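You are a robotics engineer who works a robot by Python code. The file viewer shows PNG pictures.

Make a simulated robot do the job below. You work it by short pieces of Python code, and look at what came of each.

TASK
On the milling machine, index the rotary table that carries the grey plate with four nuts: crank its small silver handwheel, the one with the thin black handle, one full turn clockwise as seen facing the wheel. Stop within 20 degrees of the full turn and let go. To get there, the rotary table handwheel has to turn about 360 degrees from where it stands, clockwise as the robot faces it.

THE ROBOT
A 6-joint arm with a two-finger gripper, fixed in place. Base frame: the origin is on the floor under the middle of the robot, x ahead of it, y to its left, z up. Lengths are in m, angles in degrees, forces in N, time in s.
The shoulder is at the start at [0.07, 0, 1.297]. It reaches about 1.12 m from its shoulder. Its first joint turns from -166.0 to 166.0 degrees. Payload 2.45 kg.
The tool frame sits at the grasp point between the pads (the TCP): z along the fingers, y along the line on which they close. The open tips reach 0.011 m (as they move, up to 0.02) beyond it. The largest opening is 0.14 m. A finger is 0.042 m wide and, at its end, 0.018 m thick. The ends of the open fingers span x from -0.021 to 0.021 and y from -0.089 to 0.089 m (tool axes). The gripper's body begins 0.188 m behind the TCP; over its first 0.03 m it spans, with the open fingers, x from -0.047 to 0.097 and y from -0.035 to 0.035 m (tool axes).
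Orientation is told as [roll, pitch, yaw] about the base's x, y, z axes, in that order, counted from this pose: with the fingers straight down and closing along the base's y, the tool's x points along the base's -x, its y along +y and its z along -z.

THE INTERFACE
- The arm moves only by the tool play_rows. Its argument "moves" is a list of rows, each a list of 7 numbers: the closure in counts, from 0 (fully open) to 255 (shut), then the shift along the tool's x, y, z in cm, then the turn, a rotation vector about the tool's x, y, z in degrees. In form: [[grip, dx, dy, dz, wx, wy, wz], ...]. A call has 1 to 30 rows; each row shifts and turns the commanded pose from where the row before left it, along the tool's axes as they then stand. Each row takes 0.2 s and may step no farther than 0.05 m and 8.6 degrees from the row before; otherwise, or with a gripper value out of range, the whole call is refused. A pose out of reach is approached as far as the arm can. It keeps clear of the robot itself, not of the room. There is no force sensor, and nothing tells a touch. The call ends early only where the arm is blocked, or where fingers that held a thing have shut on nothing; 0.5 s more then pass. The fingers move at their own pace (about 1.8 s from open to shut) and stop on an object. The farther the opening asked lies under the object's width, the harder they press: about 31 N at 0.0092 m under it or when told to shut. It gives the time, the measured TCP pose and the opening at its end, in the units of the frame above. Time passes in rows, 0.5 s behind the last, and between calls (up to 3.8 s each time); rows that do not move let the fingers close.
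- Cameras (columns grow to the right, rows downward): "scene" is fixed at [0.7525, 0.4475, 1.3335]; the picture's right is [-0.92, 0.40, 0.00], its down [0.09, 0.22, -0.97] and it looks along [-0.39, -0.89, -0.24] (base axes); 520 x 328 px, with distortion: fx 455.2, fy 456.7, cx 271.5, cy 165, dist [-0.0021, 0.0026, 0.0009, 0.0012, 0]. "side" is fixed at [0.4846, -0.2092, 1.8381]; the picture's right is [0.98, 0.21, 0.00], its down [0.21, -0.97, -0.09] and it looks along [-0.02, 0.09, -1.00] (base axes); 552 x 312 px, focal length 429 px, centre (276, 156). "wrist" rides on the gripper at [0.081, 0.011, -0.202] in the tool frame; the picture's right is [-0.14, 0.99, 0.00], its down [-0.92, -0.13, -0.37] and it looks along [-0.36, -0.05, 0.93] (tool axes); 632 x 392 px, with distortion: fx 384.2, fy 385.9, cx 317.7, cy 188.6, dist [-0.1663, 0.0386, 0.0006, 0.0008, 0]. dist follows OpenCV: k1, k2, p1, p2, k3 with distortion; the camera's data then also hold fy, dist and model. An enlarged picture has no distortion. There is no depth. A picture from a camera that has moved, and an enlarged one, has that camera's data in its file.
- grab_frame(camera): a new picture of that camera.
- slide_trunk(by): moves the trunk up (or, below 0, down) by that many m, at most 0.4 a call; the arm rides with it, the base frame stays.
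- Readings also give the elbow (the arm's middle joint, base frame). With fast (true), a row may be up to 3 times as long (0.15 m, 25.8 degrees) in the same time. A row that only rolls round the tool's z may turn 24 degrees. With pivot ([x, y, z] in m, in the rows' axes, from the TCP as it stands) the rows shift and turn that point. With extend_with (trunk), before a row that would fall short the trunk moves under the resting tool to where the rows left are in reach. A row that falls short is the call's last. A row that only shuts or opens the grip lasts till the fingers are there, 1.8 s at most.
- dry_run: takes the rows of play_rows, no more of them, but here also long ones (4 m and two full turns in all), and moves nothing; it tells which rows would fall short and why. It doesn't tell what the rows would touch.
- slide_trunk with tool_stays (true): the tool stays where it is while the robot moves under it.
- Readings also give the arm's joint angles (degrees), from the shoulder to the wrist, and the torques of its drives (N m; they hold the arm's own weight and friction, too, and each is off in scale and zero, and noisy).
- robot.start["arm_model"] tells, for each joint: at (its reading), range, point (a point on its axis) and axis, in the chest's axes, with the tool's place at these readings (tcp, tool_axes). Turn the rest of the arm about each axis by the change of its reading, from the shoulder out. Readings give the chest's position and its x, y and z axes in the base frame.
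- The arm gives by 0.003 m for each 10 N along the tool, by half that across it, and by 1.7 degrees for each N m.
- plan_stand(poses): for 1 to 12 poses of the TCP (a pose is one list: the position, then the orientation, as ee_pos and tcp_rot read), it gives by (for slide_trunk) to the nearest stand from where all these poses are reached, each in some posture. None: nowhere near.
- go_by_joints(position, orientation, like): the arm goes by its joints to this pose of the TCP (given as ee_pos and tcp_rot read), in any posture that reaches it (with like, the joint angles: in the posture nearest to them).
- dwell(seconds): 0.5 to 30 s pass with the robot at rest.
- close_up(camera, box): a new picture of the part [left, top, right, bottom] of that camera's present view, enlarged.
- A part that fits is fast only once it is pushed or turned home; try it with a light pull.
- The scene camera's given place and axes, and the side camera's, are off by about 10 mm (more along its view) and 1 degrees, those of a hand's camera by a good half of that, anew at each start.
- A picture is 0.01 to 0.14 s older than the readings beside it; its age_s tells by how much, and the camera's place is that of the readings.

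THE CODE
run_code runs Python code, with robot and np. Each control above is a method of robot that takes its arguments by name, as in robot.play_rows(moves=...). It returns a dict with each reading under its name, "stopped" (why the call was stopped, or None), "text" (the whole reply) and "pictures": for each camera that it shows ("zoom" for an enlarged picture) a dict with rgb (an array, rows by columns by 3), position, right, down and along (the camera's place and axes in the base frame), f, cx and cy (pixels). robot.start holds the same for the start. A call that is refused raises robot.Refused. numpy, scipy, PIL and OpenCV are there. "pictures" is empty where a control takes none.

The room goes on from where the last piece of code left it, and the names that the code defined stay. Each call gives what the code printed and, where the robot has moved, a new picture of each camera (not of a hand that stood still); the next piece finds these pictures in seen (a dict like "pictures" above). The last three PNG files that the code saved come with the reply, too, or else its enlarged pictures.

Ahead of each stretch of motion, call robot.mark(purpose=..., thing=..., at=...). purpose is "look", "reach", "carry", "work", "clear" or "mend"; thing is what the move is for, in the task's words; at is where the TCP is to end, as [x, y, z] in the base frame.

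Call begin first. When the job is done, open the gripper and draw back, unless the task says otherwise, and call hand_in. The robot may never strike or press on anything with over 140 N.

Request:
begin()

```text
The code runs in /workdir/runs/start0.
time: 0.0
ee_pos: [0.4035, -0.3019, 1.2991]
tcp_rot: [0.0, 0.0, -0.1]
gripper_width: 0.1401
joint angles: [42.3, 4.5, 0.0, 104.6, 0.0, 70.9, -42.3]
joint torques: [0.79, -11.48, 1.59, -12.78, -0.07, 0.04, 0.26]
elbow: [0.1253, -0.0469, 1.7078]
trunk travel left (down, up): [-0.107, 0.123]
chest position: [0.0399, 0.0006, 1.2965]
chest axes: [[1.0, 0.0, 0.0], [0.0, 1.0, 0.0], [0.0, 0.0, 1.0]]
at 0 s; pictures: scene, wrist, side
```

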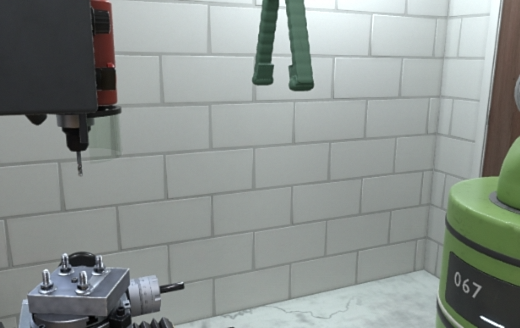

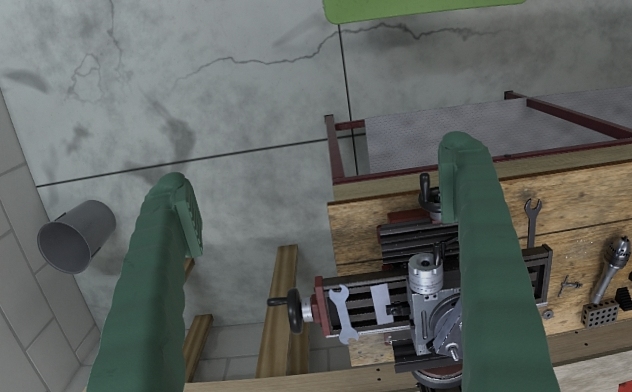

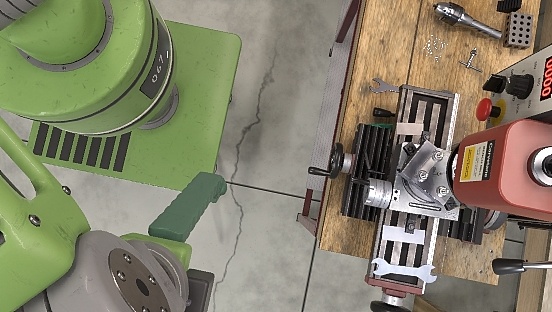

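```python
print(robot.start.keys())
print(robot.start['text'])
print(robot.start['arm_model'])
from PIL import Image
def save(p,n): Image.fromarray(p['rgb']).save(n)
zs=robot.close_up(camera='scene',box=[100,250,210,328])['pictures']['zoom']
zt=robot.close_up(camera='side',box=[330,160,430,230])['pictures']['zoom']
zw=robot.close_up(camera='wrist',box=[380,225,480,305])['pictures']['zoom']
for n,p in [('zs',zs),('zt',zt),('zw',zw)]:
    save(p,n+'.png'); print({k:v for k,v in p.items() if k!='rgb'},p['rgb'].shape)
```

```text
dict_keys(['stopped', 'text', 'time', 'ee_pos', 'tcp_rot', 'gripper_width', 'joint angles', 'joint torques', 'elbow', 'trunk travel left (down, up)', 'chest position', 'chest axes', 'pictures', 'arm_model'])
time: 0.0
ee_pos: [0.4035, -0.3019, 1.2991]
tcp_rot: [0.0, 0.0, -0.1]
gripper_width: 0.1401
joint angles: [42.3, 4.5, 0.0, 104.6, 0.0, 70.9, -42.3]
joint torques: [0.79, -11.48, 1.59, -12.78, -0.07, 0.04, 0.26]
elbow: [0.1253, -0.0469, 1.7078]
trunk travel left (down, up): [-0.107, 0.123]
chest position: [0.0399, 0.0006, 1.2965]
chest axes: [[1.0, 0.0, 0.0], [0.0, 1.0, 0.0], [0.0, 0.0, 1.0]]
{'at': [42.27, 4.53, 0.0, 104.62, -0.01, 70.86, -42.27], 'range': [[-164.0, 164.0], [-84.0, 118.0], [0.0, 0.0], [2.0, 147.0], [-164.0, 164.0], [-115.0, 115.0], [-172.0, 172.0]], 'point': [[0.03, 0.0, -0.175], [0.03, 0.0, 0.0], [0.0373, -0.0066, 0.1244], [0.0838, -0.0489, 0.4115], [0.1794, -0.1359, 0.4091], [0.362, -0.3018, 0.3234], [0.362, -0.3018, 0.2534]], 'axis': [[0.0, 0.0, -1.0], [0.6727, 0.74, 0.0], [0.0, 0.0, 0.0], [0.6727, 0.74, 0.0], [0.699, -0.6355, -0.328], [0.6726, 0.74, -0.0001], [-0.0001, -0.0001, -1.0]], 'slides': [False, False, False, False, False, False, False], 'tcp': [0.362, -0.3018, 0.0034], 'tool_axes': [[-1.0, -0.0001, 0.0001], [-0.0001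, 1.0, -0.0001], [-0.0001, -0.0001, -1.0]]}
{'position': array([0.7525, 0.4475, 1.3335]), 'right': array([-0.9174,  0.398 ,  0.    ]), 'down': array([ 0.0947,  0.2182, -0.9713]), 'along': array([-0.3865, -0.8911, -0.2379]), 'f': 1917.9, 'cx': 751.2, 'cy': -357.0, 'age_s': 0.088} (327, 520, 3)
{'position': array([ 0.4846, -0.2092,  1.8381]), 'right': array([0.9773, 0.212 , 0.    ]), 'down': array([ 0.211 , -0.973 , -0.0936]), 'along': array([-0.0198,  0.0915, -0.9956]), 'f': 1910.4, 'cx': -187.5, 'cy': -17.8, 'age_s': 0.071} (312, 552, 3)
{'position': array([ 0.3201, -0.291 ,  1.5024]), 'right': array([1.367e-01, 9.906e-01, 1.000e-04]), 'down': array([ 0.9208, -0.1271,  0.3687]), 'along': array([ 0.3653, -0.0503, -0.9295]), 'f': 1764.2, 'cx': -217.8, 'cy': -167.4, 'age_s': 0.078} (389, 632, 3)
at 0 s; pictures: zs.png, zt.png, zw.png
```

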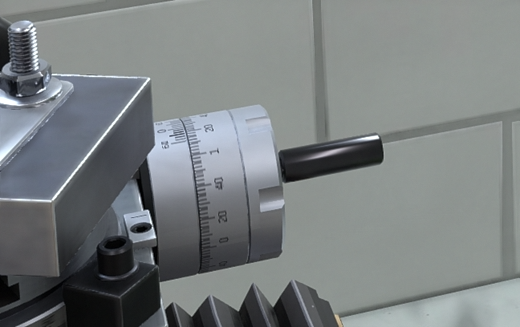

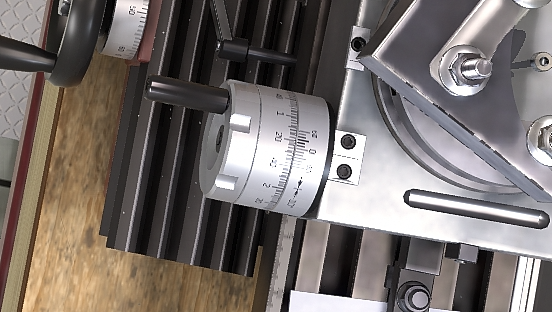

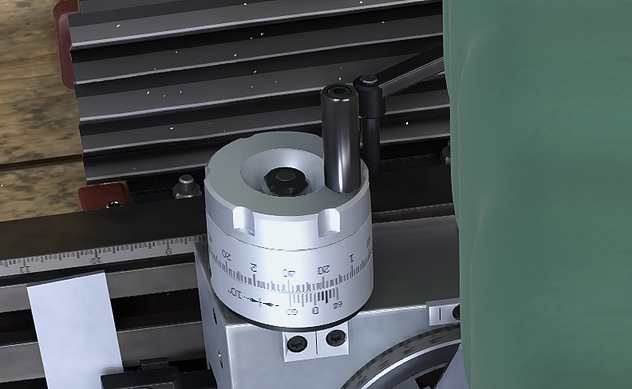

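```python
def ray(p,u,v):
    d=p['along']+p['right']*(u-p['cx'])/p['f']+p['down']*(v-p['cy'])/p.get('fy',p['f'])
    return np.array(p['position']),d/np.linalg.norm(d)
def tri(obs):
    A=np.zeros((3,3));b=np.zeros(3)
    R=[ray(*o) for o in obs]
    for o,d in R:
        M=np.eye(3)-np.outer(d,d);A+=M;b+=M@o
    x=np.linalg.solve(A,b)
    return x,[round(1000*np.linalg.norm(np.cross(x-o,d)),1) for o,d in R]
def proj(p,X):
    d=np.array(X)-p['position'];z=d@p['along']
    return np.stack([p['cx']+p['f']*(d@p['right'])/z,p['cy']+p.get('fy',p['f'])*(d@p['down'])/z],-1)
np.set_printoptions(precision=4,suppress=True)
print('tip',tri([(zs,381,149),(zt,149,87),(zw,339,92)]))
print('base',tri([(zs,282,166),(zt,227,101),(zw,343,185)]))
print('ctr',tri([(zt,219,140),(zw,285,178)]))
print('screw1',tri([(zs,141,228),(zt,348,142),(zw,336,339)]))
print('screw2',tri([(zt,344,171),(zw,297,345)]))
zs2=robot.close_up(camera='scene',box=[115,265,201,319])['pictures']['zoom']
zt2=robot.close_up(camera='side',box=[290,90,490,250])['pictures']['zoom']
zw2=robot.close_up(camera='wrist',box=[260,160,560,392])['pictures']['zoom']
for n,p in [('zs',zs2),('zt',zt2),('zw',zw2)]:
    Image.fromarray(p['rgb']).resize((p['rgb'].shape[1]*2,p['rgb'].shape[0]*2),Image.LANCZOS).save(n+'.png')
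```

```text
tip (array([ 0.6265, -0.1505,  1.0075]), [np.float64(4.8), np.float64(7.0), np.float64(2.9)])
base (array([ 0.6605, -0.1498,  1.0089]), [np.float64(4.5), np.float64(7.2), np.float64(3.6)])
ctr (array([ 0.6568, -0.1668,  1.0061]), [np.float64(4.6), np.float64(4.6)])
screw1 (array([ 0.7153, -0.1525,  1.0027]), [np.float64(6.7), np.float64(4.4), np.float64(10.7)])
screw2 (array([ 0.7063, -0.17  ,  1.028 ]), [np.float64(4.9), np.float64(4.9)])
at 0 s; pictures: zs.png, zt.png, zw.png
```

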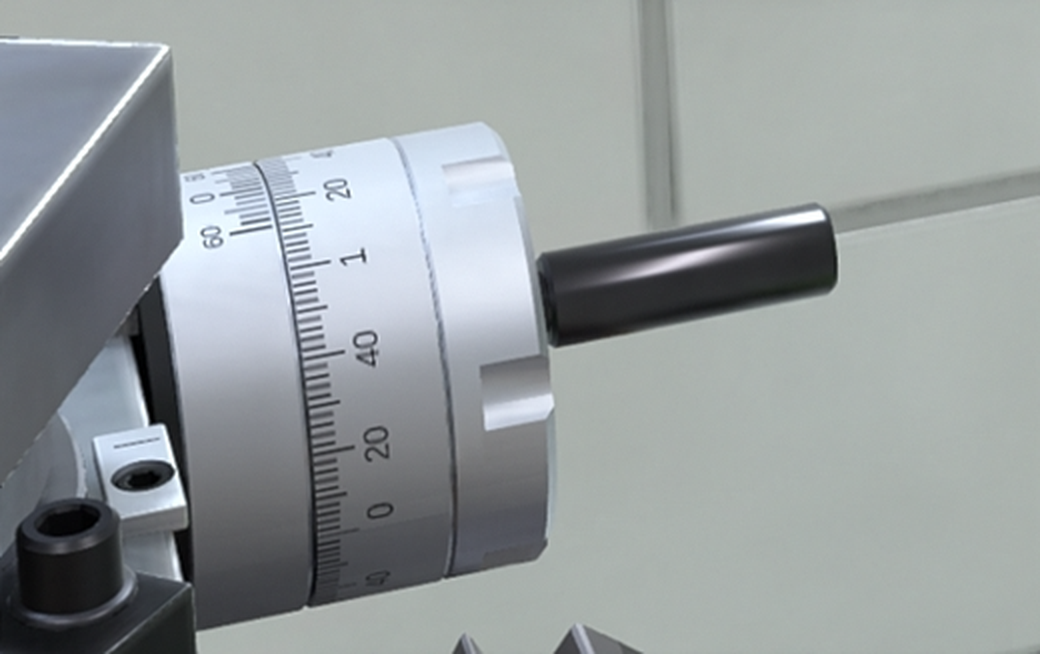

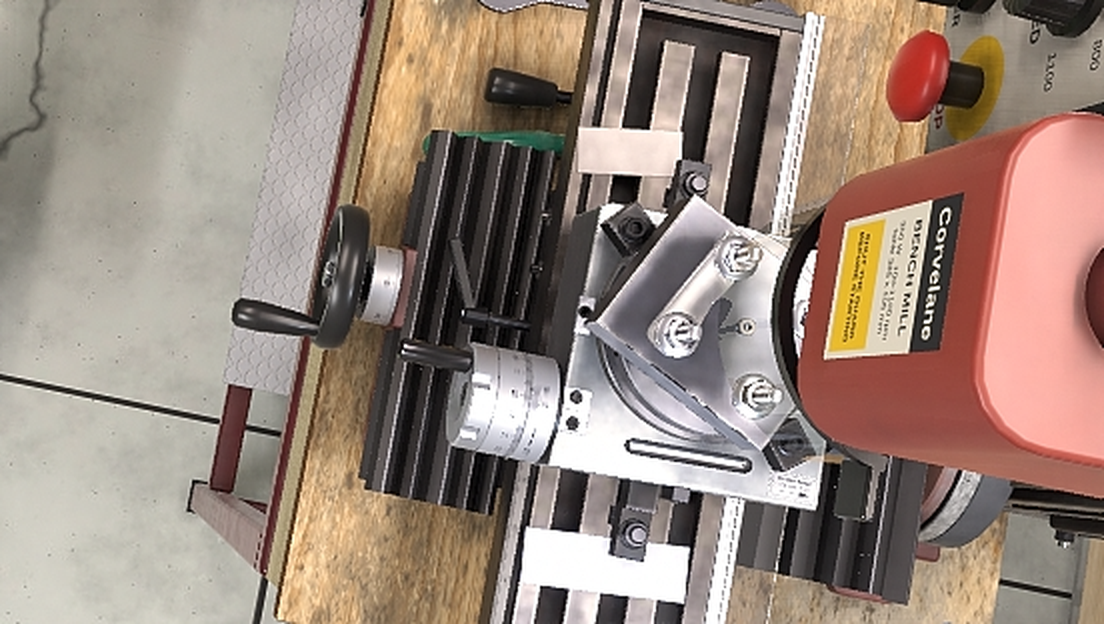

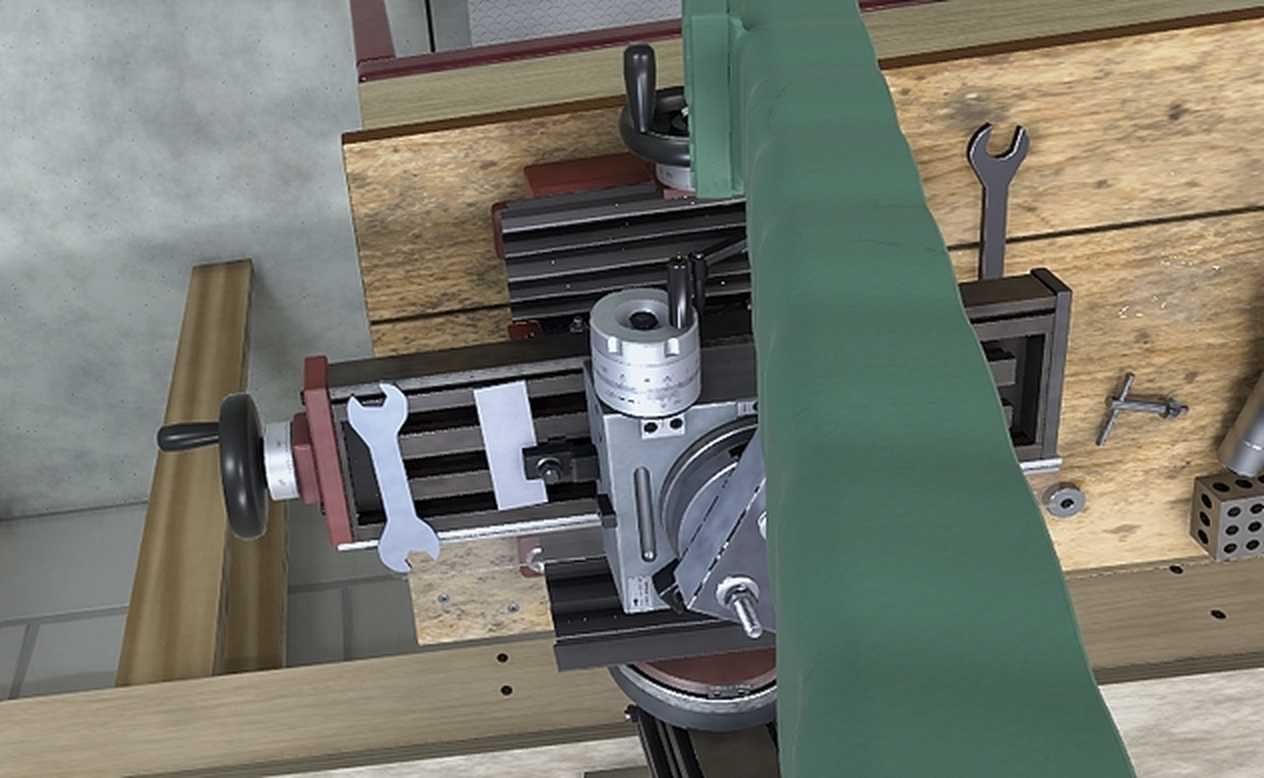

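```python
from scipy.spatial.transform import Rotation as Rot, Slerp
def onz(p,u,v,z):
    o,d=ray(p,u,v);return o+d*(z-o[2])/d[2]
for nm,p,a,b,z in [('side scale',zt2,(815,15),(781,225),0.95),('side bench',zt2,(392,0),(277,615),0.8),('side bellows',zt2,(436,135),(364,478),0.9),
                    ('wr bench',zw2,(343,143),(1264,18),0.8),('wr table',zw2,(330,388),(1055,292),0.95),('wr scale',zw2,(338,548),(1060,464),0.95)]:
    A=onz(p,a[0]/2,a[1]/2,z);B=onz(p,b[0]/2,b[1]/2,z);d=B-A
    print(nm,A,B,np.degrees(np.arctan2(d[1],d[0])))
print('Y wheel handle tip',tri([(zt2,235/2,313/2),(zw2,639/2,50/2)]))
print('lock lever hub',tri([(zt,219,48),(zw,368,82)]))
R0=np.diag([-1.,1,-1])
def Rof(rpy): return Rot.from_euler('xyz',rpy,degrees=True).as_matrix()@R0
def rows_from(p0,Ra,poses,grips):
    rows=[];p=np.array(p0);R=Ra
    for (q,Q),g in zip(poses,grips):
        d=R.T@(np.array(q)-p)*100; w=Rot.from_matrix(R.T@Q).as_rotvec(degrees=True)
        rows.append([int(round(g))]+[float(x) for x in d]+[float(x) for x in w]);p=np.array(q);R=Q
    return rows
p0=np.array(robot.start['ee_pos']);Rs=Rof(robot.start['tcp_rot'])
for pit in (-60,-70,-80,-90):
    Q=Rof([0,pit,0]);c=np.array([0.635,-0.167,1.0])
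    poses=[([0.55,-0.15,1.03],Q)]+[(c+0.021*np.array([0,np.cos(a),np.sin(a)]),Q) for a in np.radians(np.arange(20,381,45))]
    r=robot.dry_run(moves=rows_from(p0,Rs,poses,[0]*len(poses)))
    print(pit,Q[:,2],r['text'])
zf=robot.close_up(camera='scene',box=[220,10,350,100])['pictures']['zoom']
zg=robot.close_up(camera='side',box=[130,160,260,250])['pictures']['zoom']
```

```text
side scale [0.8132 0.0823 0.95  ] [ 0.8152 -0.0342  0.95  ] -88.99867546850155
side bench [0.6053 0.0843 0.8   ] [ 0.6119 -0.3064  0.8   ] -89.04241266878125
side bellows [ 0.6334 -0.0153  0.9   ] [ 0.6317 -0.2133  0.9   ] -90.4971701886293
wr bench [ 0.635  -0.3142  0.8   ] [0.6287 0.2778 0.8   ] 90.60509616538053
wr table [ 0.7188 -0.3361  0.95  ] [0.7106 0.0681 0.95  ] 91.15494294129984
wr scale [ 0.835  -0.3466  0.95  ] [0.8306 0.0824 0.95  ] 90.58569685843858
Y wheel handle tip (array([ 0.543 , -0.1449,  0.9295]), [np.float64(4.8), np.float64(4.8)])
lock lever hub (array([ 0.6611, -0.1214,  0.9461]), [np.float64(4.7), np.float64(4.7)])
-60 [ 0.866  0.    -0.5  ] would fall short: row 1, 2, 3, 4, 5, 6, 7, 8, 9, 10 (row 1: joint 3 at its end (1 is at the shoulder); short by 0.11 m and 19.0 degrees; another posture of the arm reaches the last pose; with extend_with the robot looks for a place from which the rows are in reach)
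-70 [ 0.9397  0.     -0.342 ] would fall short: row 1, 2, 3, 4, 5, 6, 7, 8, 9, 10 (row 1: joint 3 at its end (1 is at the shoulder); short by 0.138 m and 28.0 degrees; another posture of the arm reaches the last pose; with extend_with the robot looks for a place from which the rows are in reach)
-80 [ 0.9848  0.     -0.1736] would fall short: row 1, 2, 3, 4, 5, 6, 7, 8, 9, 10 (row 1: joint 3 at its end (1 is at the shoulder); short by 0.158 m and 37.0 degrees; another posture of the arm reaches the last pose; with extend_with the robot looks for a place from which the rows are in reach)
-90 [ 1.  0. -0.] would fall short: row 1, 2, 3, 4, 5, 6, 7, 8, 9, 10 (row 1: joint 3 at its end (1 is at the shoulder); short by 0.174 m and 46.0 degrees; another posture of the arm reaches the last pose; with extend_with the robot looks for a place from which the rows are in reach)
at 0 s; pictures: scene, wrist, side, 012_zoom.png, 013_zoom.png
```

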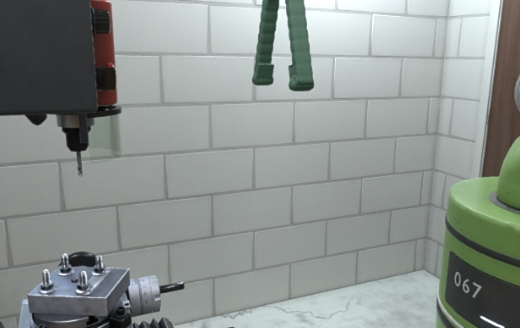

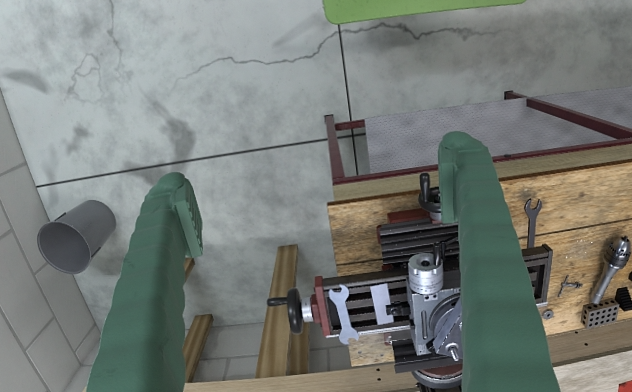

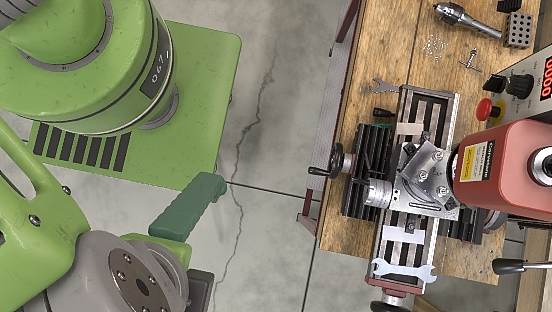

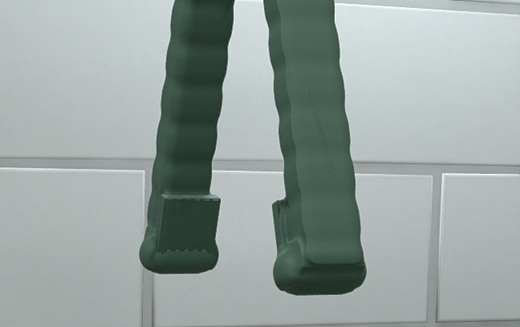

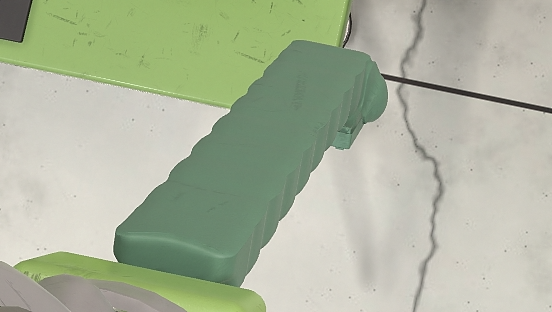

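```python
from scipy.optimize import least_squares
am=robot.start['arm_model'];chest0=np.array(robot.start['chest position'])
def fk(q,chest=chest0):
    R=np.eye(3);t=np.zeros(3);pts=[]
    for i in range(7):
        a=np.array(am['axis'][i]);P=np.array(am['point'][i]);pts.append(R@P+t+chest)
        if np.linalg.norm(a)<.5: continue
        Ri=Rot.from_rotvec(a/np.linalg.norm(a)*np.radians(q[i]-am['at'][i])).as_matrix()
        t=t+R@(P-Ri@P);R=R@Ri
    return R@np.array(am['tcp'])+t+chest,R@np.array(am['tool_axes']).T,pts
def ik(p,Q,q0,chest=chest0):
    def f(x):
        q=np.insert(x,2,0);P,R,_=fk(q,chest)
        return np.r_[(P-p)*100,Rot.from_matrix(R.T@Q).as_rotvec(degrees=True)]
    s=least_squares(f,np.delete(q0,2));return np.insert(s.x,2,0),s.cost
q0=np.array(robot.start['joint angles'])
def track(p,Q,chest=chest0):
    q=q0;sl=Slerp([0,1],Rot.from_matrix([Rs,Q]))
    for s in np.linspace(0,1,12)[1:]:
        q,c=ik(p0+(np.array(p)-p0)*s,sl(s).as_matrix(),q,chest)
    return q,c
np.set_printoptions(precision=3,suppress=True,linewidth=150)
for dz in (0,-0.1):
  for pit in (-30,-45,-60,-70,-80,-90):
    Q=Rof([0,pit,0]);g=np.array([0.632,-0.15,1.0])
    print(dz,pit,track(g,Q,chest0+[0,0,dz])[0].round(0),track(g-0.06*Q[:,2],Q,chest0+[0,0,dz])[0].round(0),track(g+[0,-0.02,-0.025],Q,chest0+[0,0,dz])[0].round(0))
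```

```text
0 -30 [  21.   33.    0.  127.  129.   13. -148.] [  22.   24.    0.  132.  107.   11. -127.] [  23.   37.    0.  125.  132.   15. -153.]
0 -45 [  24.   37.    0.  136.  153.   39. -176.] [  27.   29.    0.  143.  148.   38. -174.] [  27.   42.    0.  134.  151.   41. -177.]
0 -60 [  28.   48.    0.  140.  154.   67. -184.] [  33.   43.    0.  148.  150.   69. -186.] [  31.   52.    0.  137.  151.   68. -185.]
0 -70 [  30.   57.    0.  139.  152.   84. -188.] [  36.   55.    0.  147.  146.   89. -193.] [  33.   61.    0.  136.  149.   84. -189.]
0 -80 [  31.   66.    0.  136.  149.   99. -191.] [  39.   68.    0.  143.  141.  104. -199.] [  35.   70.    0.  132.  146.   98. -192.]
0 -90 [  32.   75.    0.  130.  146.  111. -194.] [  40.   78.    0.  135.  135.  115. -203.] [  35.   78.    0.  126.  142.  109. -194.]
-0.1 -30 [ 21.  20.   0. 126.  61.  12. -79.] [ 22.  12.   0. 128.  42.  16. -60.] [ 23.  24.   0. 125.  75.  12. -95.]
-0.1 -45 [  24.   22.    0.  137.  140.   27. -160.] [  27.   12.    0.  142.  128.   24. -151.] [  27.   26.    0.  136.  140.   30. -163.]
-0.1 -60 [  28.   30.    0.  144.  150.   55. -176.] [  33.   22.    0.  151.  145.   55. -176.] [  31.   35.    0.  142.  148.   57. -178.]
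-0.1 -70 [  30.   39.    0.  146.  151.   74. -182.] [  36.   35.    0.  154.  145.   77. -185.] [  33.   44.    0.  143.  148.   75. -184.]
-0.1 -80 [  31.   49.    0.  144.  149.   92. -187.] [  39.   49.    0.  152.  142.   96. -193.] [  35.   53.    0.  141.  146.   92. -188.]
-0.1 -90 [  32.   59.    0.  141.  147.  107. -191.] [  40.   62.    0.  147.  137.  112. -199.] [  35.   63.    0.  137.  143.  106. -192.]
at 0 s; pictures: none, as the robot has not moved
```

```python
Qg=Rof([0,-70,0.8]);pre=np.array([0.588,-0.153,1.02])
qp,c=ik(pre,Qg,np.array([34,55,0,145,-32,-88,-10.]));print(qp,c)
for s in np.linspace(0,1,16):
    q=q0+(qp-q0)*s;P,R,pts=fk(q);print(round(s,2),P,R[:,2],'wrist',pts[5],'elbow',pts[3])
print(robot.plan_stand(poses=[list(pre)+[0,-70,0.8]]+[[0.63,-0.167+0.022*np.cos(a),1.0+0.022*np.sin(a),0,-70,0.8] for a in np.radians([0,90,180,270])])['text'])
```

```text
[ 35.968  54.748   0.    145.31  -34.313 -86.374 -11.868] 2.881160697527681e-23
0.0 [ 0.402 -0.301  1.3  ] [ 0. -0. -1.] wrist [ 0.402 -0.301  1.62 ] elbow [ 0.124 -0.048  1.708]
0.07 [ 0.424 -0.332  1.257] [ 0.035 -0.078 -0.996] wrist [ 0.413 -0.307  1.576] elbow [ 0.142 -0.064  1.703]
0.13 [ 0.446 -0.358  1.216] [ 0.076 -0.148 -0.986] wrist [ 0.422 -0.31   1.532] elbow [ 0.16  -0.079  1.697]
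0.2 [ 0.467 -0.377  1.178] [ 0.125 -0.21  -0.97 ] wrist [ 0.427 -0.31   1.488] elbow [ 0.178 -0.093  1.689]
0.27 [ 0.488 -0.39   1.142] [ 0.184 -0.259 -0.948] wrist [ 0.429 -0.307  1.446] elbow [ 0.196 -0.107  1.68 ]
0.33 [ 0.508 -0.396  1.109] [ 0.251 -0.294 -0.922] wrist [ 0.428 -0.302  1.404] elbow [ 0.214 -0.121  1.67 ]
0.4 [ 0.528 -0.394  1.079] [ 0.325 -0.313 -0.892] wrist [ 0.424 -0.294  1.364] elbow [ 0.231 -0.133  1.658]
0.47 [ 0.546 -0.385  1.052] [ 0.404 -0.316 -0.858] wrist [ 0.417 -0.284  1.327] elbow [ 0.248 -0.145  1.645]
0.53 [ 0.563 -0.369  1.029] [ 0.487 -0.302 -0.82 ] wrist [ 0.407 -0.272  1.291] elbow [ 0.265 -0.157  1.631]
0.6 [ 0.577 -0.346  1.011] [ 0.569 -0.274 -0.775] wrist [ 0.395 -0.258  1.259] elbow [ 0.281 -0.167  1.616]
0.67 [ 0.589 -0.318  0.997] [ 0.649 -0.233 -0.725] wrist [ 0.381 -0.243  1.229] elbow [ 0.296 -0.177  1.6  ]
0.73 [ 0.597 -0.286  0.989] [ 0.724 -0.182 -0.666] wrist [ 0.365 -0.227  1.202] elbow [ 0.311 -0.186  1.582]
0.8 [ 0.601 -0.251  0.988] [ 0.791 -0.128 -0.598] wrist [ 0.347 -0.21   1.179] elbow [ 0.325 -0.194  1.564]
0.87 [ 0.6   -0.216  0.992] [ 0.85  -0.073 -0.521] wrist [ 0.328 -0.193  1.159] elbow [ 0.339 -0.201  1.545]
0.93 [ 0.596 -0.183  1.003] [ 0.9   -0.025 -0.435] wrist [ 0.308 -0.175  1.142] elbow [ 0.352 -0.207  1.525]
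1.0 [ 0.588 -0.153  1.02 ] [ 0.94   0.013 -0.342] wrist [ 0.287 -0.157  1.129] elbow [ 0.363 -0.212  1.504]
by: 0.0
at 0 s; pictures: scene, wrist, side
```

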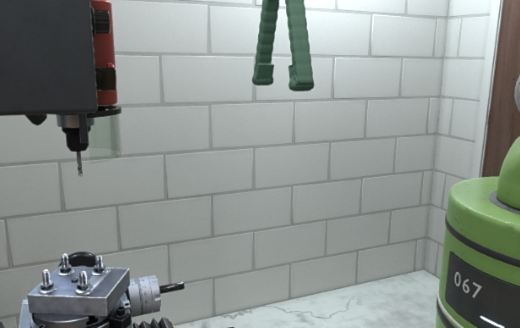

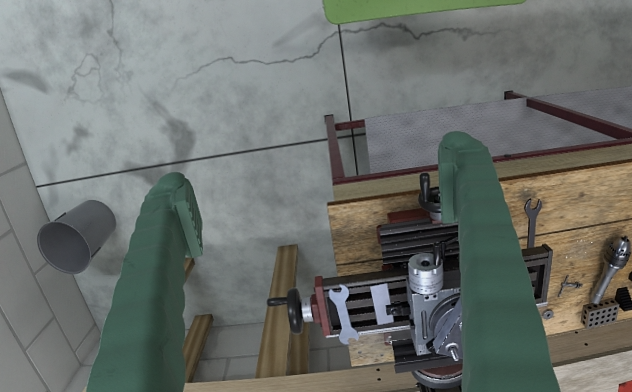

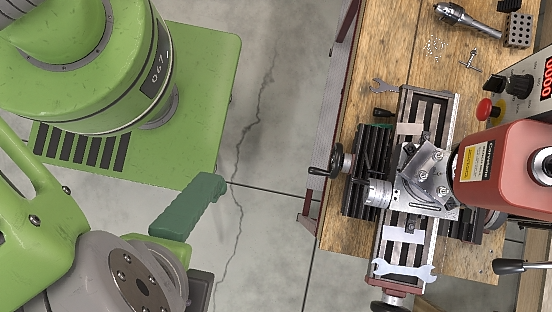

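```python
pre=np.array([0.588,-0.158,1.02])
qp,c=ik(pre,Qg,qp)
def sm(s): s=np.clip(s,0,1);return s*s*(3-2*s)
N=22;poses=[];q=q0.copy();qs=[]
ts=np.linspace(0,1,N+1)[1:];ss=0.5*ts+0.5*sm(ts)
ctrl=np.array([0.52,-0.2,1.10])
for s in ss:
    P=(1-s)**2*p0+2*s*(1-s)*ctrl+s*s*pre
    w=np.array([qp[4]*sm((s-0.5)/0.5),q0[5]+(qp[5]-q0[5])*s,0])
    w[2]=q0[6]+(qp[6]-q0[6])*s
    def f(x): return (fk([x[0],x[1],0,x[2],*w])[0]-P)*100
    x=least_squares(f,q[[0,1,3]]).x;q=np.array([x[0],x[1],0,x[2],*w])
    # roll so that the closing line stays square to the base's x
    def g(a): 
        R=fk([*q[:6],a[0]])[1];return R[:,1]-Qg[:,1]
    q[6]=least_squares(g,[q[6]]).x[0]
    R=fk(q)[1];poses.append((P,R));qs.append(q.copy());print(round(s,2),P,R[:,2],q.round(0))
poses[-1]=(pre,Qg)
rowsA=rows_from(p0,Rs,poses,110*sm(ts))
print([ (round(np.linalg.norm(r[1:4]),1),round(np.linalg.norm(r[4:]),1)) for r in np.array(rowsA).tolist()])
print(robot.dry_run(moves=rowsA)['text'])
```

```text
0.03 [ 0.409 -0.297  1.289] [ 0.028 -0.024 -0.999] [ 41.   4.   0. 107.  -0.  67. -42.]
0.06 [ 0.417 -0.29   1.277] [ 0.064 -0.054 -0.996] [ 40.   2.   0. 111.  -0.  62. -41.]
0.09 [ 0.425 -0.283  1.263] [ 0.107 -0.085 -0.991] [ 39.   1.   0. 115.  -0.  56. -39.]
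0.13 [ 0.434 -0.276  1.248] [ 0.155 -0.118 -0.981] [ 37.  -0.   0. 119.  -0.  50. -37.]
0.18 [ 0.444 -0.267  1.232] [ 0.207 -0.149 -0.967] [ 36.  -1.   0. 123.  -0.  43. -36.]
0.23 [ 0.454 -0.259  1.215] [ 0.262 -0.177 -0.949] [ 34.  -2.   0. 128.  -0.  35. -33.]
0.28 [ 0.465 -0.25   1.197] [ 0.318 -0.202 -0.926] [ 32.  -1.   0. 132.  -0.  27. -31.]
0.33 [ 0.476 -0.241  1.18 ] [ 0.374 -0.223 -0.9  ] [ 31.  -1.   0. 136.  -0.  19. -29.]
0.39 [ 0.486 -0.232  1.163] [ 0.428 -0.239 -0.871] [ 29.   1.   0. 140.  -0.  10. -27.]
0.44 [ 0.497 -0.223  1.146] [ 0.48  -0.251 -0.841] [ 28.   3.   0. 143.  -0.   1. -24.]
0.5 [ 0.508 -0.215  1.13 ] [ 0.528 -0.26  -0.809] [ 26.   6.   0. 146.  -0.  -7. -22.]
0.56 [ 0.518 -0.207  1.114] [ 0.575 -0.262 -0.775] [ 25.   9.   0. 148.  -1. -16. -19.]
0.61 [ 0.528 -0.199  1.1  ] [ 0.623 -0.251 -0.741] [ 25.  13.   0. 150.  -5. -25. -15.]
0.67 [ 0.537 -0.193  1.086] [ 0.672 -0.224 -0.706] [ 26.  18.   0. 151.  -9. -34. -11.]
0.72 [ 0.546 -0.186  1.074] [ 0.72  -0.184 -0.669] [ 27.  23.   0. 151. -15. -42.  -8.]
0.77 [ 0.555 -0.18   1.063] [ 0.767 -0.137 -0.627] [ 30.  28.   0. 151. -20. -50.  -6.]
0.82 [ 0.562 -0.175  1.053] [ 0.809 -0.09  -0.581] [ 32.  33.   0. 151. -25. -58.  -6.]
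0.87 [ 0.569 -0.17   1.044] [ 0.847 -0.049 -0.53 ] [ 34.  38.   0. 150. -29. -65.  -7.]
0.91 [ 0.575 -0.166  1.036] [ 0.879 -0.017 -0.477] [ 36.  43.   0. 148. -32. -71.  -8.]
0.94 [ 0.58  -0.163  1.03 ] [ 0.905  0.002 -0.426] [ 37.  48.   0. 147. -34. -77.  -9.]
0.97 [ 0.584 -0.16   1.024] [ 0.925  0.012 -0.38 ] [ 37.  51.   0. 146. -35. -82. -11.]
1.0 [ 0.588 -0.158  1.02 ] [ 0.94   0.013 -0.342] [ 37.  55.   0. 145. -35. -86. -12.]
[(np.float64(1.3), np.float64(2.3)), (np.float64(1.5), np.float64(2.7)), (np.float64(1.8), np.float64(3.1)), (np.float64(1.9), np.float64(3.4)), (np.float64(2.1), np.float64(3.6)), (np.float64(2.2), np.float64(3.7)), (np.float64(2.2), np.float64(3.8)), (np.float64(2.2), np.float64(3.8)), (np.float64(2.2), np.float64(3.7)), (np.float64(2.2), np.float64(3.6)), (np.float64(2.1), np.float64(3.5)), (np.float64(2.0), np.float64(3.4)), (np.float64(1.9), np.float64(3.6)), (np.float64(1.8), np.float64(3.9)), (np.float64(1.7), np.float64(4.3)), (np.float64(1.5), np.float64(4.5)), (np.float64(1.4), np.float64(4.5)), (np.float64(1.2), np.float64(4.3)), (np.float64(1.1), np.float64(4.0)), (np.float64(0.9), np.float64(3.5)), (np.float64(0.7), np.float64(2.9)), (np.float64(0.6), np.float64(2.3))]
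would fall short: row 12, 13, 14, 15, 16, 17, 18, 19, 20, 21, 22 (row 12: joint 3 at its end (1 is at the shoulder); short by 0.01 m and 2.0 degrees; another posture of the arm reaches the last pose; with extend_with the robot looks for a place from which the rows are in reach)
at 0 s; pictures: scene, wrist, side
```

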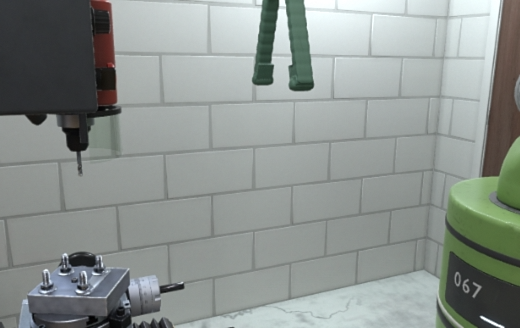

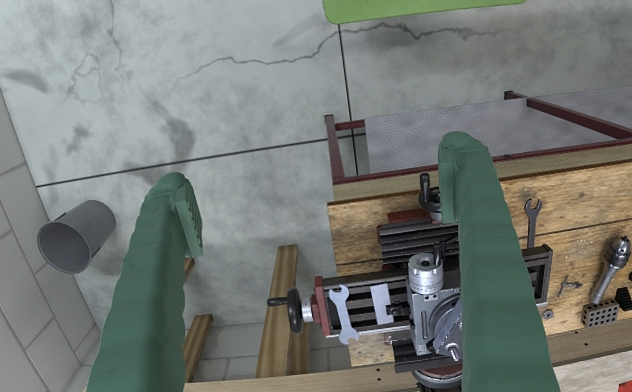

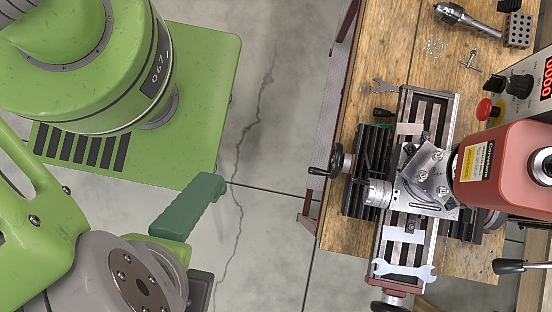

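```python
def mkpath(ctrl,pre):
    qp_,c=ik(pre,Qg,qp);poses=[];q=q0.copy()
    for s in ss:
        P=(1-s)**2*p0+2*s*(1-s)*ctrl+s*s*pre
        w=np.array([qp_[4]*sm((s-0.5)/0.5),q0[5]+(qp_[5]-q0[5])*s,q0[6]+(qp_[6]-q0[6])*s])
        x=least_squares(lambda x:(fk([x[0],x[1],0,x[2],*w])[0]-P)*100,q[[0,1,3]]).x;q=np.array([x[0],x[1],0,x[2],*w])
        q[6]=least_squares(lambda a:fk([*q[:6],a[0]])[1][:,1]-Qg[:,1],[q[6]]).x[0]
        R=fk(q)[1];poses.append((P,R));print(round(s,2),P,R[:,2],q.round(0))
    poses[-1]=(pre,Qg);return poses
pre=np.array([0.59,-0.158,1.018])
poses=mkpath(np.array([0.575,-0.255,1.08]),pre)
rowsA=rows_from(p0,Rs,poses,110*sm(ts))
print(robot.dry_run(moves=rowsA)['text'])
```

```text
0.03 [ 0.412 -0.299  1.288] [ 0.027 -0.024 -0.999] [ 41.   4.   0. 107.  -0.  67. -42.]
0.06 [ 0.423 -0.296  1.275] [ 0.062 -0.053 -0.997] [ 40.   4.   0. 110.  -0.  62. -41.]
0.09 [ 0.434 -0.293  1.259] [ 0.104 -0.083 -0.991] [ 39.   3.   0. 113.  -0.  56. -39.]
0.13 [ 0.447 -0.288  1.243] [ 0.15  -0.115 -0.982] [ 37.   3.   0. 117.  -0.  50. -38.]
0.18 [ 0.46  -0.283  1.226] [ 0.2   -0.146 -0.969] [ 36.   3.   0. 120.  -0.  43. -36.]
0.23 [ 0.473 -0.278  1.207] [ 0.254 -0.175 -0.951] [ 35.   3.   0. 124.  -0.  35. -34.]
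0.28 [ 0.487 -0.272  1.189] [ 0.308 -0.201 -0.93 ] [ 33.   3.   0. 128.  -0.  27. -32.]
0.33 [ 0.5   -0.265  1.171] [ 0.363 -0.224 -0.904] [ 32.   5.   0. 131.  -0.  19. -30.]
0.39 [ 0.513 -0.258  1.153] [ 0.417 -0.244 -0.875] [ 30.   6.   0. 135.  -0.  10. -28.]
0.44 [ 0.525 -0.25   1.136] [ 0.47  -0.259 -0.844] [ 29.   8.   0. 138.  -0.   1. -26.]
0.5 [ 0.536 -0.242  1.119] [ 0.52  -0.271 -0.81 ] [ 28.  11.   0. 140.  -0.  -7. -24.]
0.56 [ 0.546 -0.234  1.104] [ 0.569 -0.277 -0.774] [ 26.  14.   0. 143.  -1. -16. -21.]
0.61 [ 0.555 -0.226  1.09 ] [ 0.62  -0.267 -0.737] [ 26.  18.   0. 145.  -5. -25. -16.]
0.67 [ 0.563 -0.217  1.077] [ 0.673 -0.241 -0.699] [ 27.  22.   0. 146.  -9. -34. -12.]
0.72 [ 0.569 -0.208  1.065] [ 0.724 -0.201 -0.66 ] [ 28.  26.   0. 147. -14. -42.  -9.]
0.77 [ 0.575 -0.2    1.054] [ 0.772 -0.152 -0.617] [ 30.  31.   0. 147. -20. -50.  -7.]
0.82 [ 0.58  -0.191  1.045] [ 0.815 -0.103 -0.57 ] [ 33.  35.   0. 147. -25. -58.  -6.]
0.87 [ 0.583 -0.183  1.038] [ 0.853 -0.059 -0.519] [ 34.  40.   0. 147. -29. -65.  -6.]
0.91 [ 0.586 -0.176  1.031] [ 0.883 -0.025 -0.468] [ 36.  44.   0. 146. -32. -71.  -7.]
0.94 [ 0.588 -0.169  1.026] [ 0.908 -0.002 -0.419] [ 37.  49.   0. 146. -34. -77.  -9.]
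0.97 [ 0.589 -0.163  1.021] [ 0.926  0.009 -0.377] [ 37.  52.   0. 145. -35. -82. -10.]
1.0 [ 0.59  -0.158  1.018] [ 0.94   0.013 -0.342] [ 37.  55.   0. 145. -35. -86. -12.]
would fall short: row 15, 16, 17, 19, 21, 22 (row 15: joint 3 at its end (1 is at the shoulder); short by 0.008 m and 2.0 degrees; another posture of the arm reaches the last pose; with extend_with the robot looks for a place from which the rows are in reach)
at 0 s; pictures: scene, wrist, side
```

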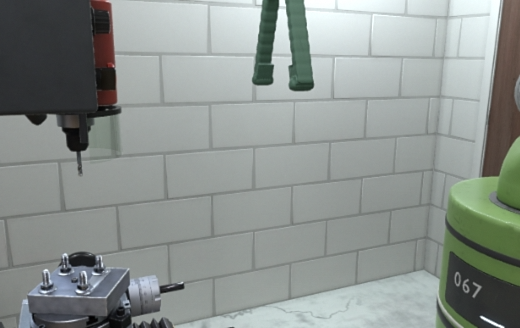

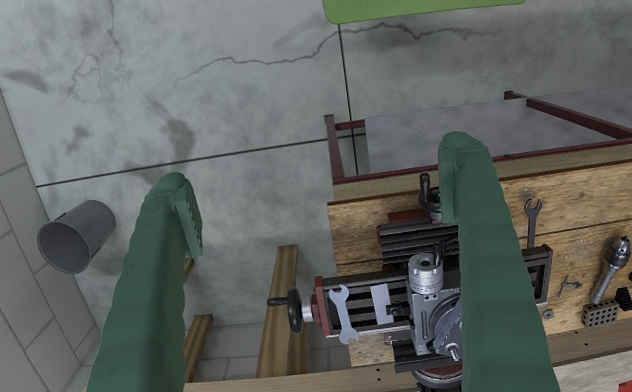

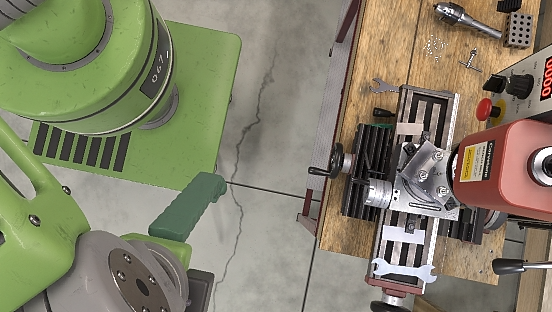

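```python
for pit in (-5,-10,-12,-15,-18):
    Q=Rof([0,pit,0.8]);c=np.array([0.632,-0.167,1.0])
    print(pit,'pre',track([0.615,-0.153,1.06],Q)[0].round(0),[track(c+0.022*np.array([0,np.cos(a),np.sin(a)]),Q)[0][4:].round(0) for a in np.radians([0,90,180,270])], 'wrist',c-0.32*Q[:,2])
S=robot.start['pictures']['scene'];T=robot.start['pictures']['side']
for y in (-0.05,-0.1,-0.15,-0.2):
    for px in [(116,105),(111,3),(121,108)]:
        o,d=ray(S,*px);print(y,px,o+d*(y-o[1])/d[1])
for z in (1.2,1.25,1.3,1.4,1.5):
    print(z,'head low',onz(T,453,190,z),'head top',onz(T,502,160,z),'quill handle',onz(T,491,267,z))
```

```text
-5 pre [ 17.  31.   0. 106.   2.  38. -19.] [array([  3.,  33., -18.]), array([  3.,  36., -20.]), array([  3.,  34., -23.]), array([  3.,  31., -21.])] wrist [ 0.604 -0.167  1.319]
-10 pre [ 18.  29.   0. 111.   6.  31. -23.] [array([  7.,  25., -23.]), array([  7.,  28., -25.]), array([  8.,  27., -28.]), array([  8.,  23., -26.])] wrist [ 0.576 -0.168  1.315]
-12 pre [ 18.  28.   0. 113.   8.  28. -26.] [array([ 10.,  22., -26.]), array([  9.,  25., -28.]), array([ 11.,  24., -32.]), array([ 12.,  20., -30.])] wrist [ 0.565 -0.168  1.313]
-15 pre [ 19.  27.   0. 116.  12.  24. -30.] [array([ 15.,  17., -32.]), array([ 14.,  21., -33.]), array([ 17.,  20., -38.]), array([ 19.,  16., -38.])] wrist [ 0.549 -0.168  1.309]
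-18 pre [ 19.  26.   0. 119.  18.  19. -37.] [array([ 25.,  13., -42.]), array([ 22.,  17., -41.]), array([ 27.,  16., -48.]), array([ 32.,  12., -51.])] wrist [ 0.533 -0.168  1.304]
-0.05 (116, 105) [ 0.712 -0.05   1.282]
-0.05 (111, 3) [ 0.709 -0.05   1.381]
-0.05 (121, 108) [ 0.707 -0.05   1.278]
-0.1 (116, 105) [ 0.708 -0.1    1.276]
-0.1 (111, 3) [ 0.705 -0.1    1.386]
-0.1 (121, 108) [ 0.703 -0.1    1.273]
-0.15 (116, 105) [ 0.704 -0.15   1.271]
-0.15 (111, 3) [ 0.7   -0.15   1.391]
-0.15 (121, 108) [ 0.698 -0.15   1.267]
-0.2 (116, 105) [ 0.7   -0.2    1.266]
-0.2 (111, 3) [ 0.696 -0.2    1.396]
-0.2 (121, 108) [ 0.694 -0.2    1.262]
1.2 head low [ 0.739 -0.144  1.2  ] head top [ 0.803 -0.085  1.2  ] quill handle [ 0.813 -0.243  1.2  ]
1.25 head low [ 0.719 -0.149  1.25 ] head top [ 0.778 -0.095  1.25 ] quill handle [ 0.787 -0.24   1.25 ]
1.3 head low [ 0.699 -0.155  1.3  ] head top [ 0.753 -0.104  1.3  ] quill handle [ 0.762 -0.238  1.3  ]
1.4 head low [ 0.66  -0.165  1.4  ] head top [ 0.703 -0.124  1.4  ] quill handle [ 0.71  -0.232  1.4  ]
1.5 head low [ 0.62  -0.175  1.5  ] head top [ 0.653 -0.143  1.5  ] quill handle [ 0.659 -0.227  1.5  ]
at 0 s; pictures: none, as the robot has not moved
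```

```python
zt3=robot.close_up(camera='side',box=[336,168,428,220])['pictures']['zoom']
zw3=robot.close_up(camera='wrist',box=[375,235,480,300])['pictures']['zoom']
Qg=Rof([0,-12,0.8]);pre=np.array([0.615,-0.153,1.06])
N=16;ts=np.linspace(0,1,N+1)[1:];sl=Slerp([0,1],Rot.from_matrix([Rs,Qg]))
ctrl=np.array([0.55,-0.19,1.19])
poses=[((1-s)**2*p0+2*s*(1-s)*ctrl+s*s*pre,sl(s).as_matrix()) for s in sm(ts)]
rowsA=rows_from(p0,Rs,poses,125*sm(ts*1.15))
d=robot.dry_run(moves=rowsA);print(d['text'])
if 'would fall short: row' not in d['text']:
    robot.mark(purpose='reach',thing='thin black handle of the rotary table handwheel',at=pre.tolist())
    r=robot.play_rows(moves=rowsA);print(r['text']);r1=r
```

```text
every row is in reach
time: 3.7
ee_pos: [0.6127, -0.153, 1.0599]
tcp_rot: [0.0, -11.8, 1.1]
gripper_width: 0.0712
joint angles: [17.9, 27.6, 0.0, 113.2, 8.4, 28.2, -26.1]
joint torques: [0.7, -17.16, 1.42, -10.27, 0.03, -0.34, 0.22]
elbow: [0.286, -0.0696, 1.6444]
joints allow a turn about the tool's z of: [200.0, -140.0]
trunk travel left (down, up): [-0.107, 0.123]
chest position: [0.0399, 0.0006, 1.2965]
chest axes: [[1.0, 0.0, 0.0], [0.0, 1.0, 0.0], [0.0, 0.0, 1.0]]
at 4 s; pictures: scene, wrist, side, 021_zoom.png, 022_zoom.png
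```

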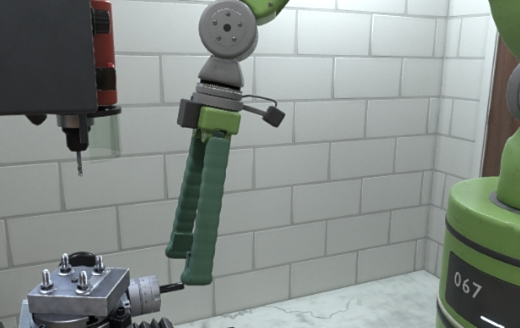

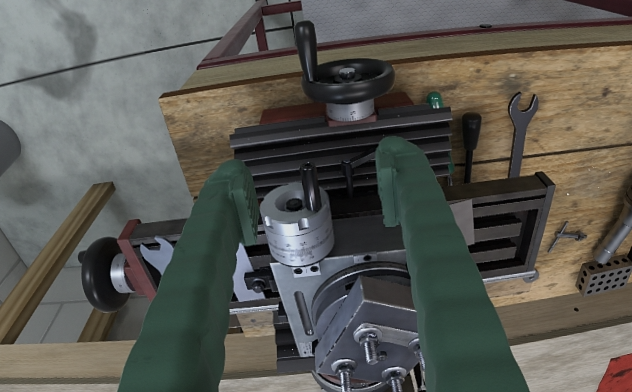

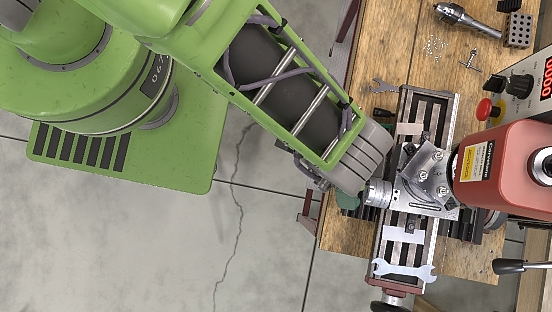

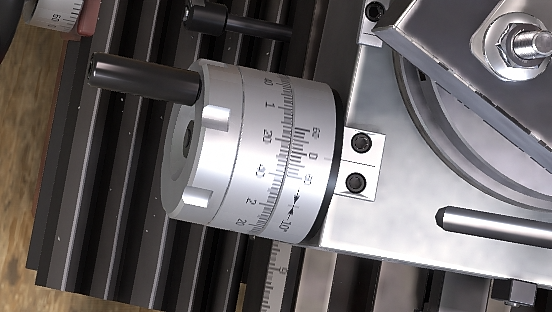

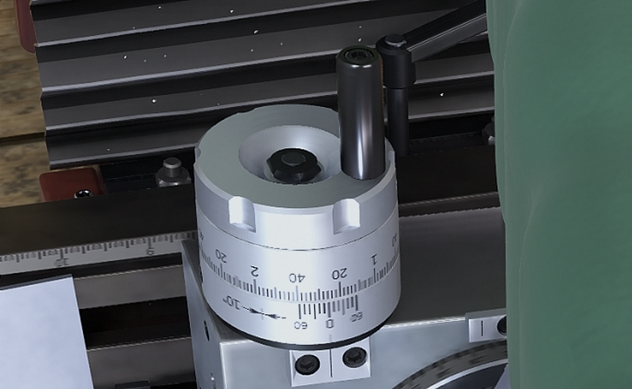

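```python
def big(p,n,k=2): Image.fromarray(p['rgb']).resize((p['rgb'].shape[1]*k,p['rgb'].shape[0]*k),Image.LANCZOS).save(n)
rr=robot.close_up(camera='wrist',box=[240,155,360,280]);w1=rr['pictures']['zoom'];print(rr['text'])
s1=robot.close_up(camera='scene',box=[110,225,240,325])['pictures']['zoom']
w1b=robot.close_up(camera='wrist',box=[250,158,345,238])['pictures']['zoom']
big(w1,'a.png');big(s1,'b.png');big(w1b,'c.png')
for p in (w1,s1,w1b): print({k:v for k,v in p.items() if k!='rgb'})
```

```text
3.08 times; it has an f, cx and cy of its own
{'position': array([ 0.492, -0.145,  1.241]), 'right': array([0.115, 0.993, 0.03 ]), 'down': array([ 0.828, -0.113,  0.549]), 'along': array([ 0.549, -0.038, -0.835]), 'f': 1184.8, 'cx': 371.8, 'cy': 104.1, 'age_s': 0.093}
{'position': array([0.752, 0.448, 1.333]), 'right': array([-0.917,  0.398,  0.   ]), 'down': array([ 0.095,  0.218, -0.971]), 'along': array([-0.387, -0.891, -0.238]), 'f': 1495.3, 'cx': 577.4, 'cy': -196.5, 'age_s': 0.07}
{'position': array([ 0.492, -0.145,  1.241]), 'right': array([0.115, 0.993, 0.03 ]), 'down': array([ 0.828, -0.113,  0.549]), 'along': array([ 0.549, -0.038, -0.835]), 'f': 1866.1, 'cx': 415.2, 'cy': 148.6, 'age_s': 0.093}
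at 4 s; pictures: a.png, b.png, c.png
```

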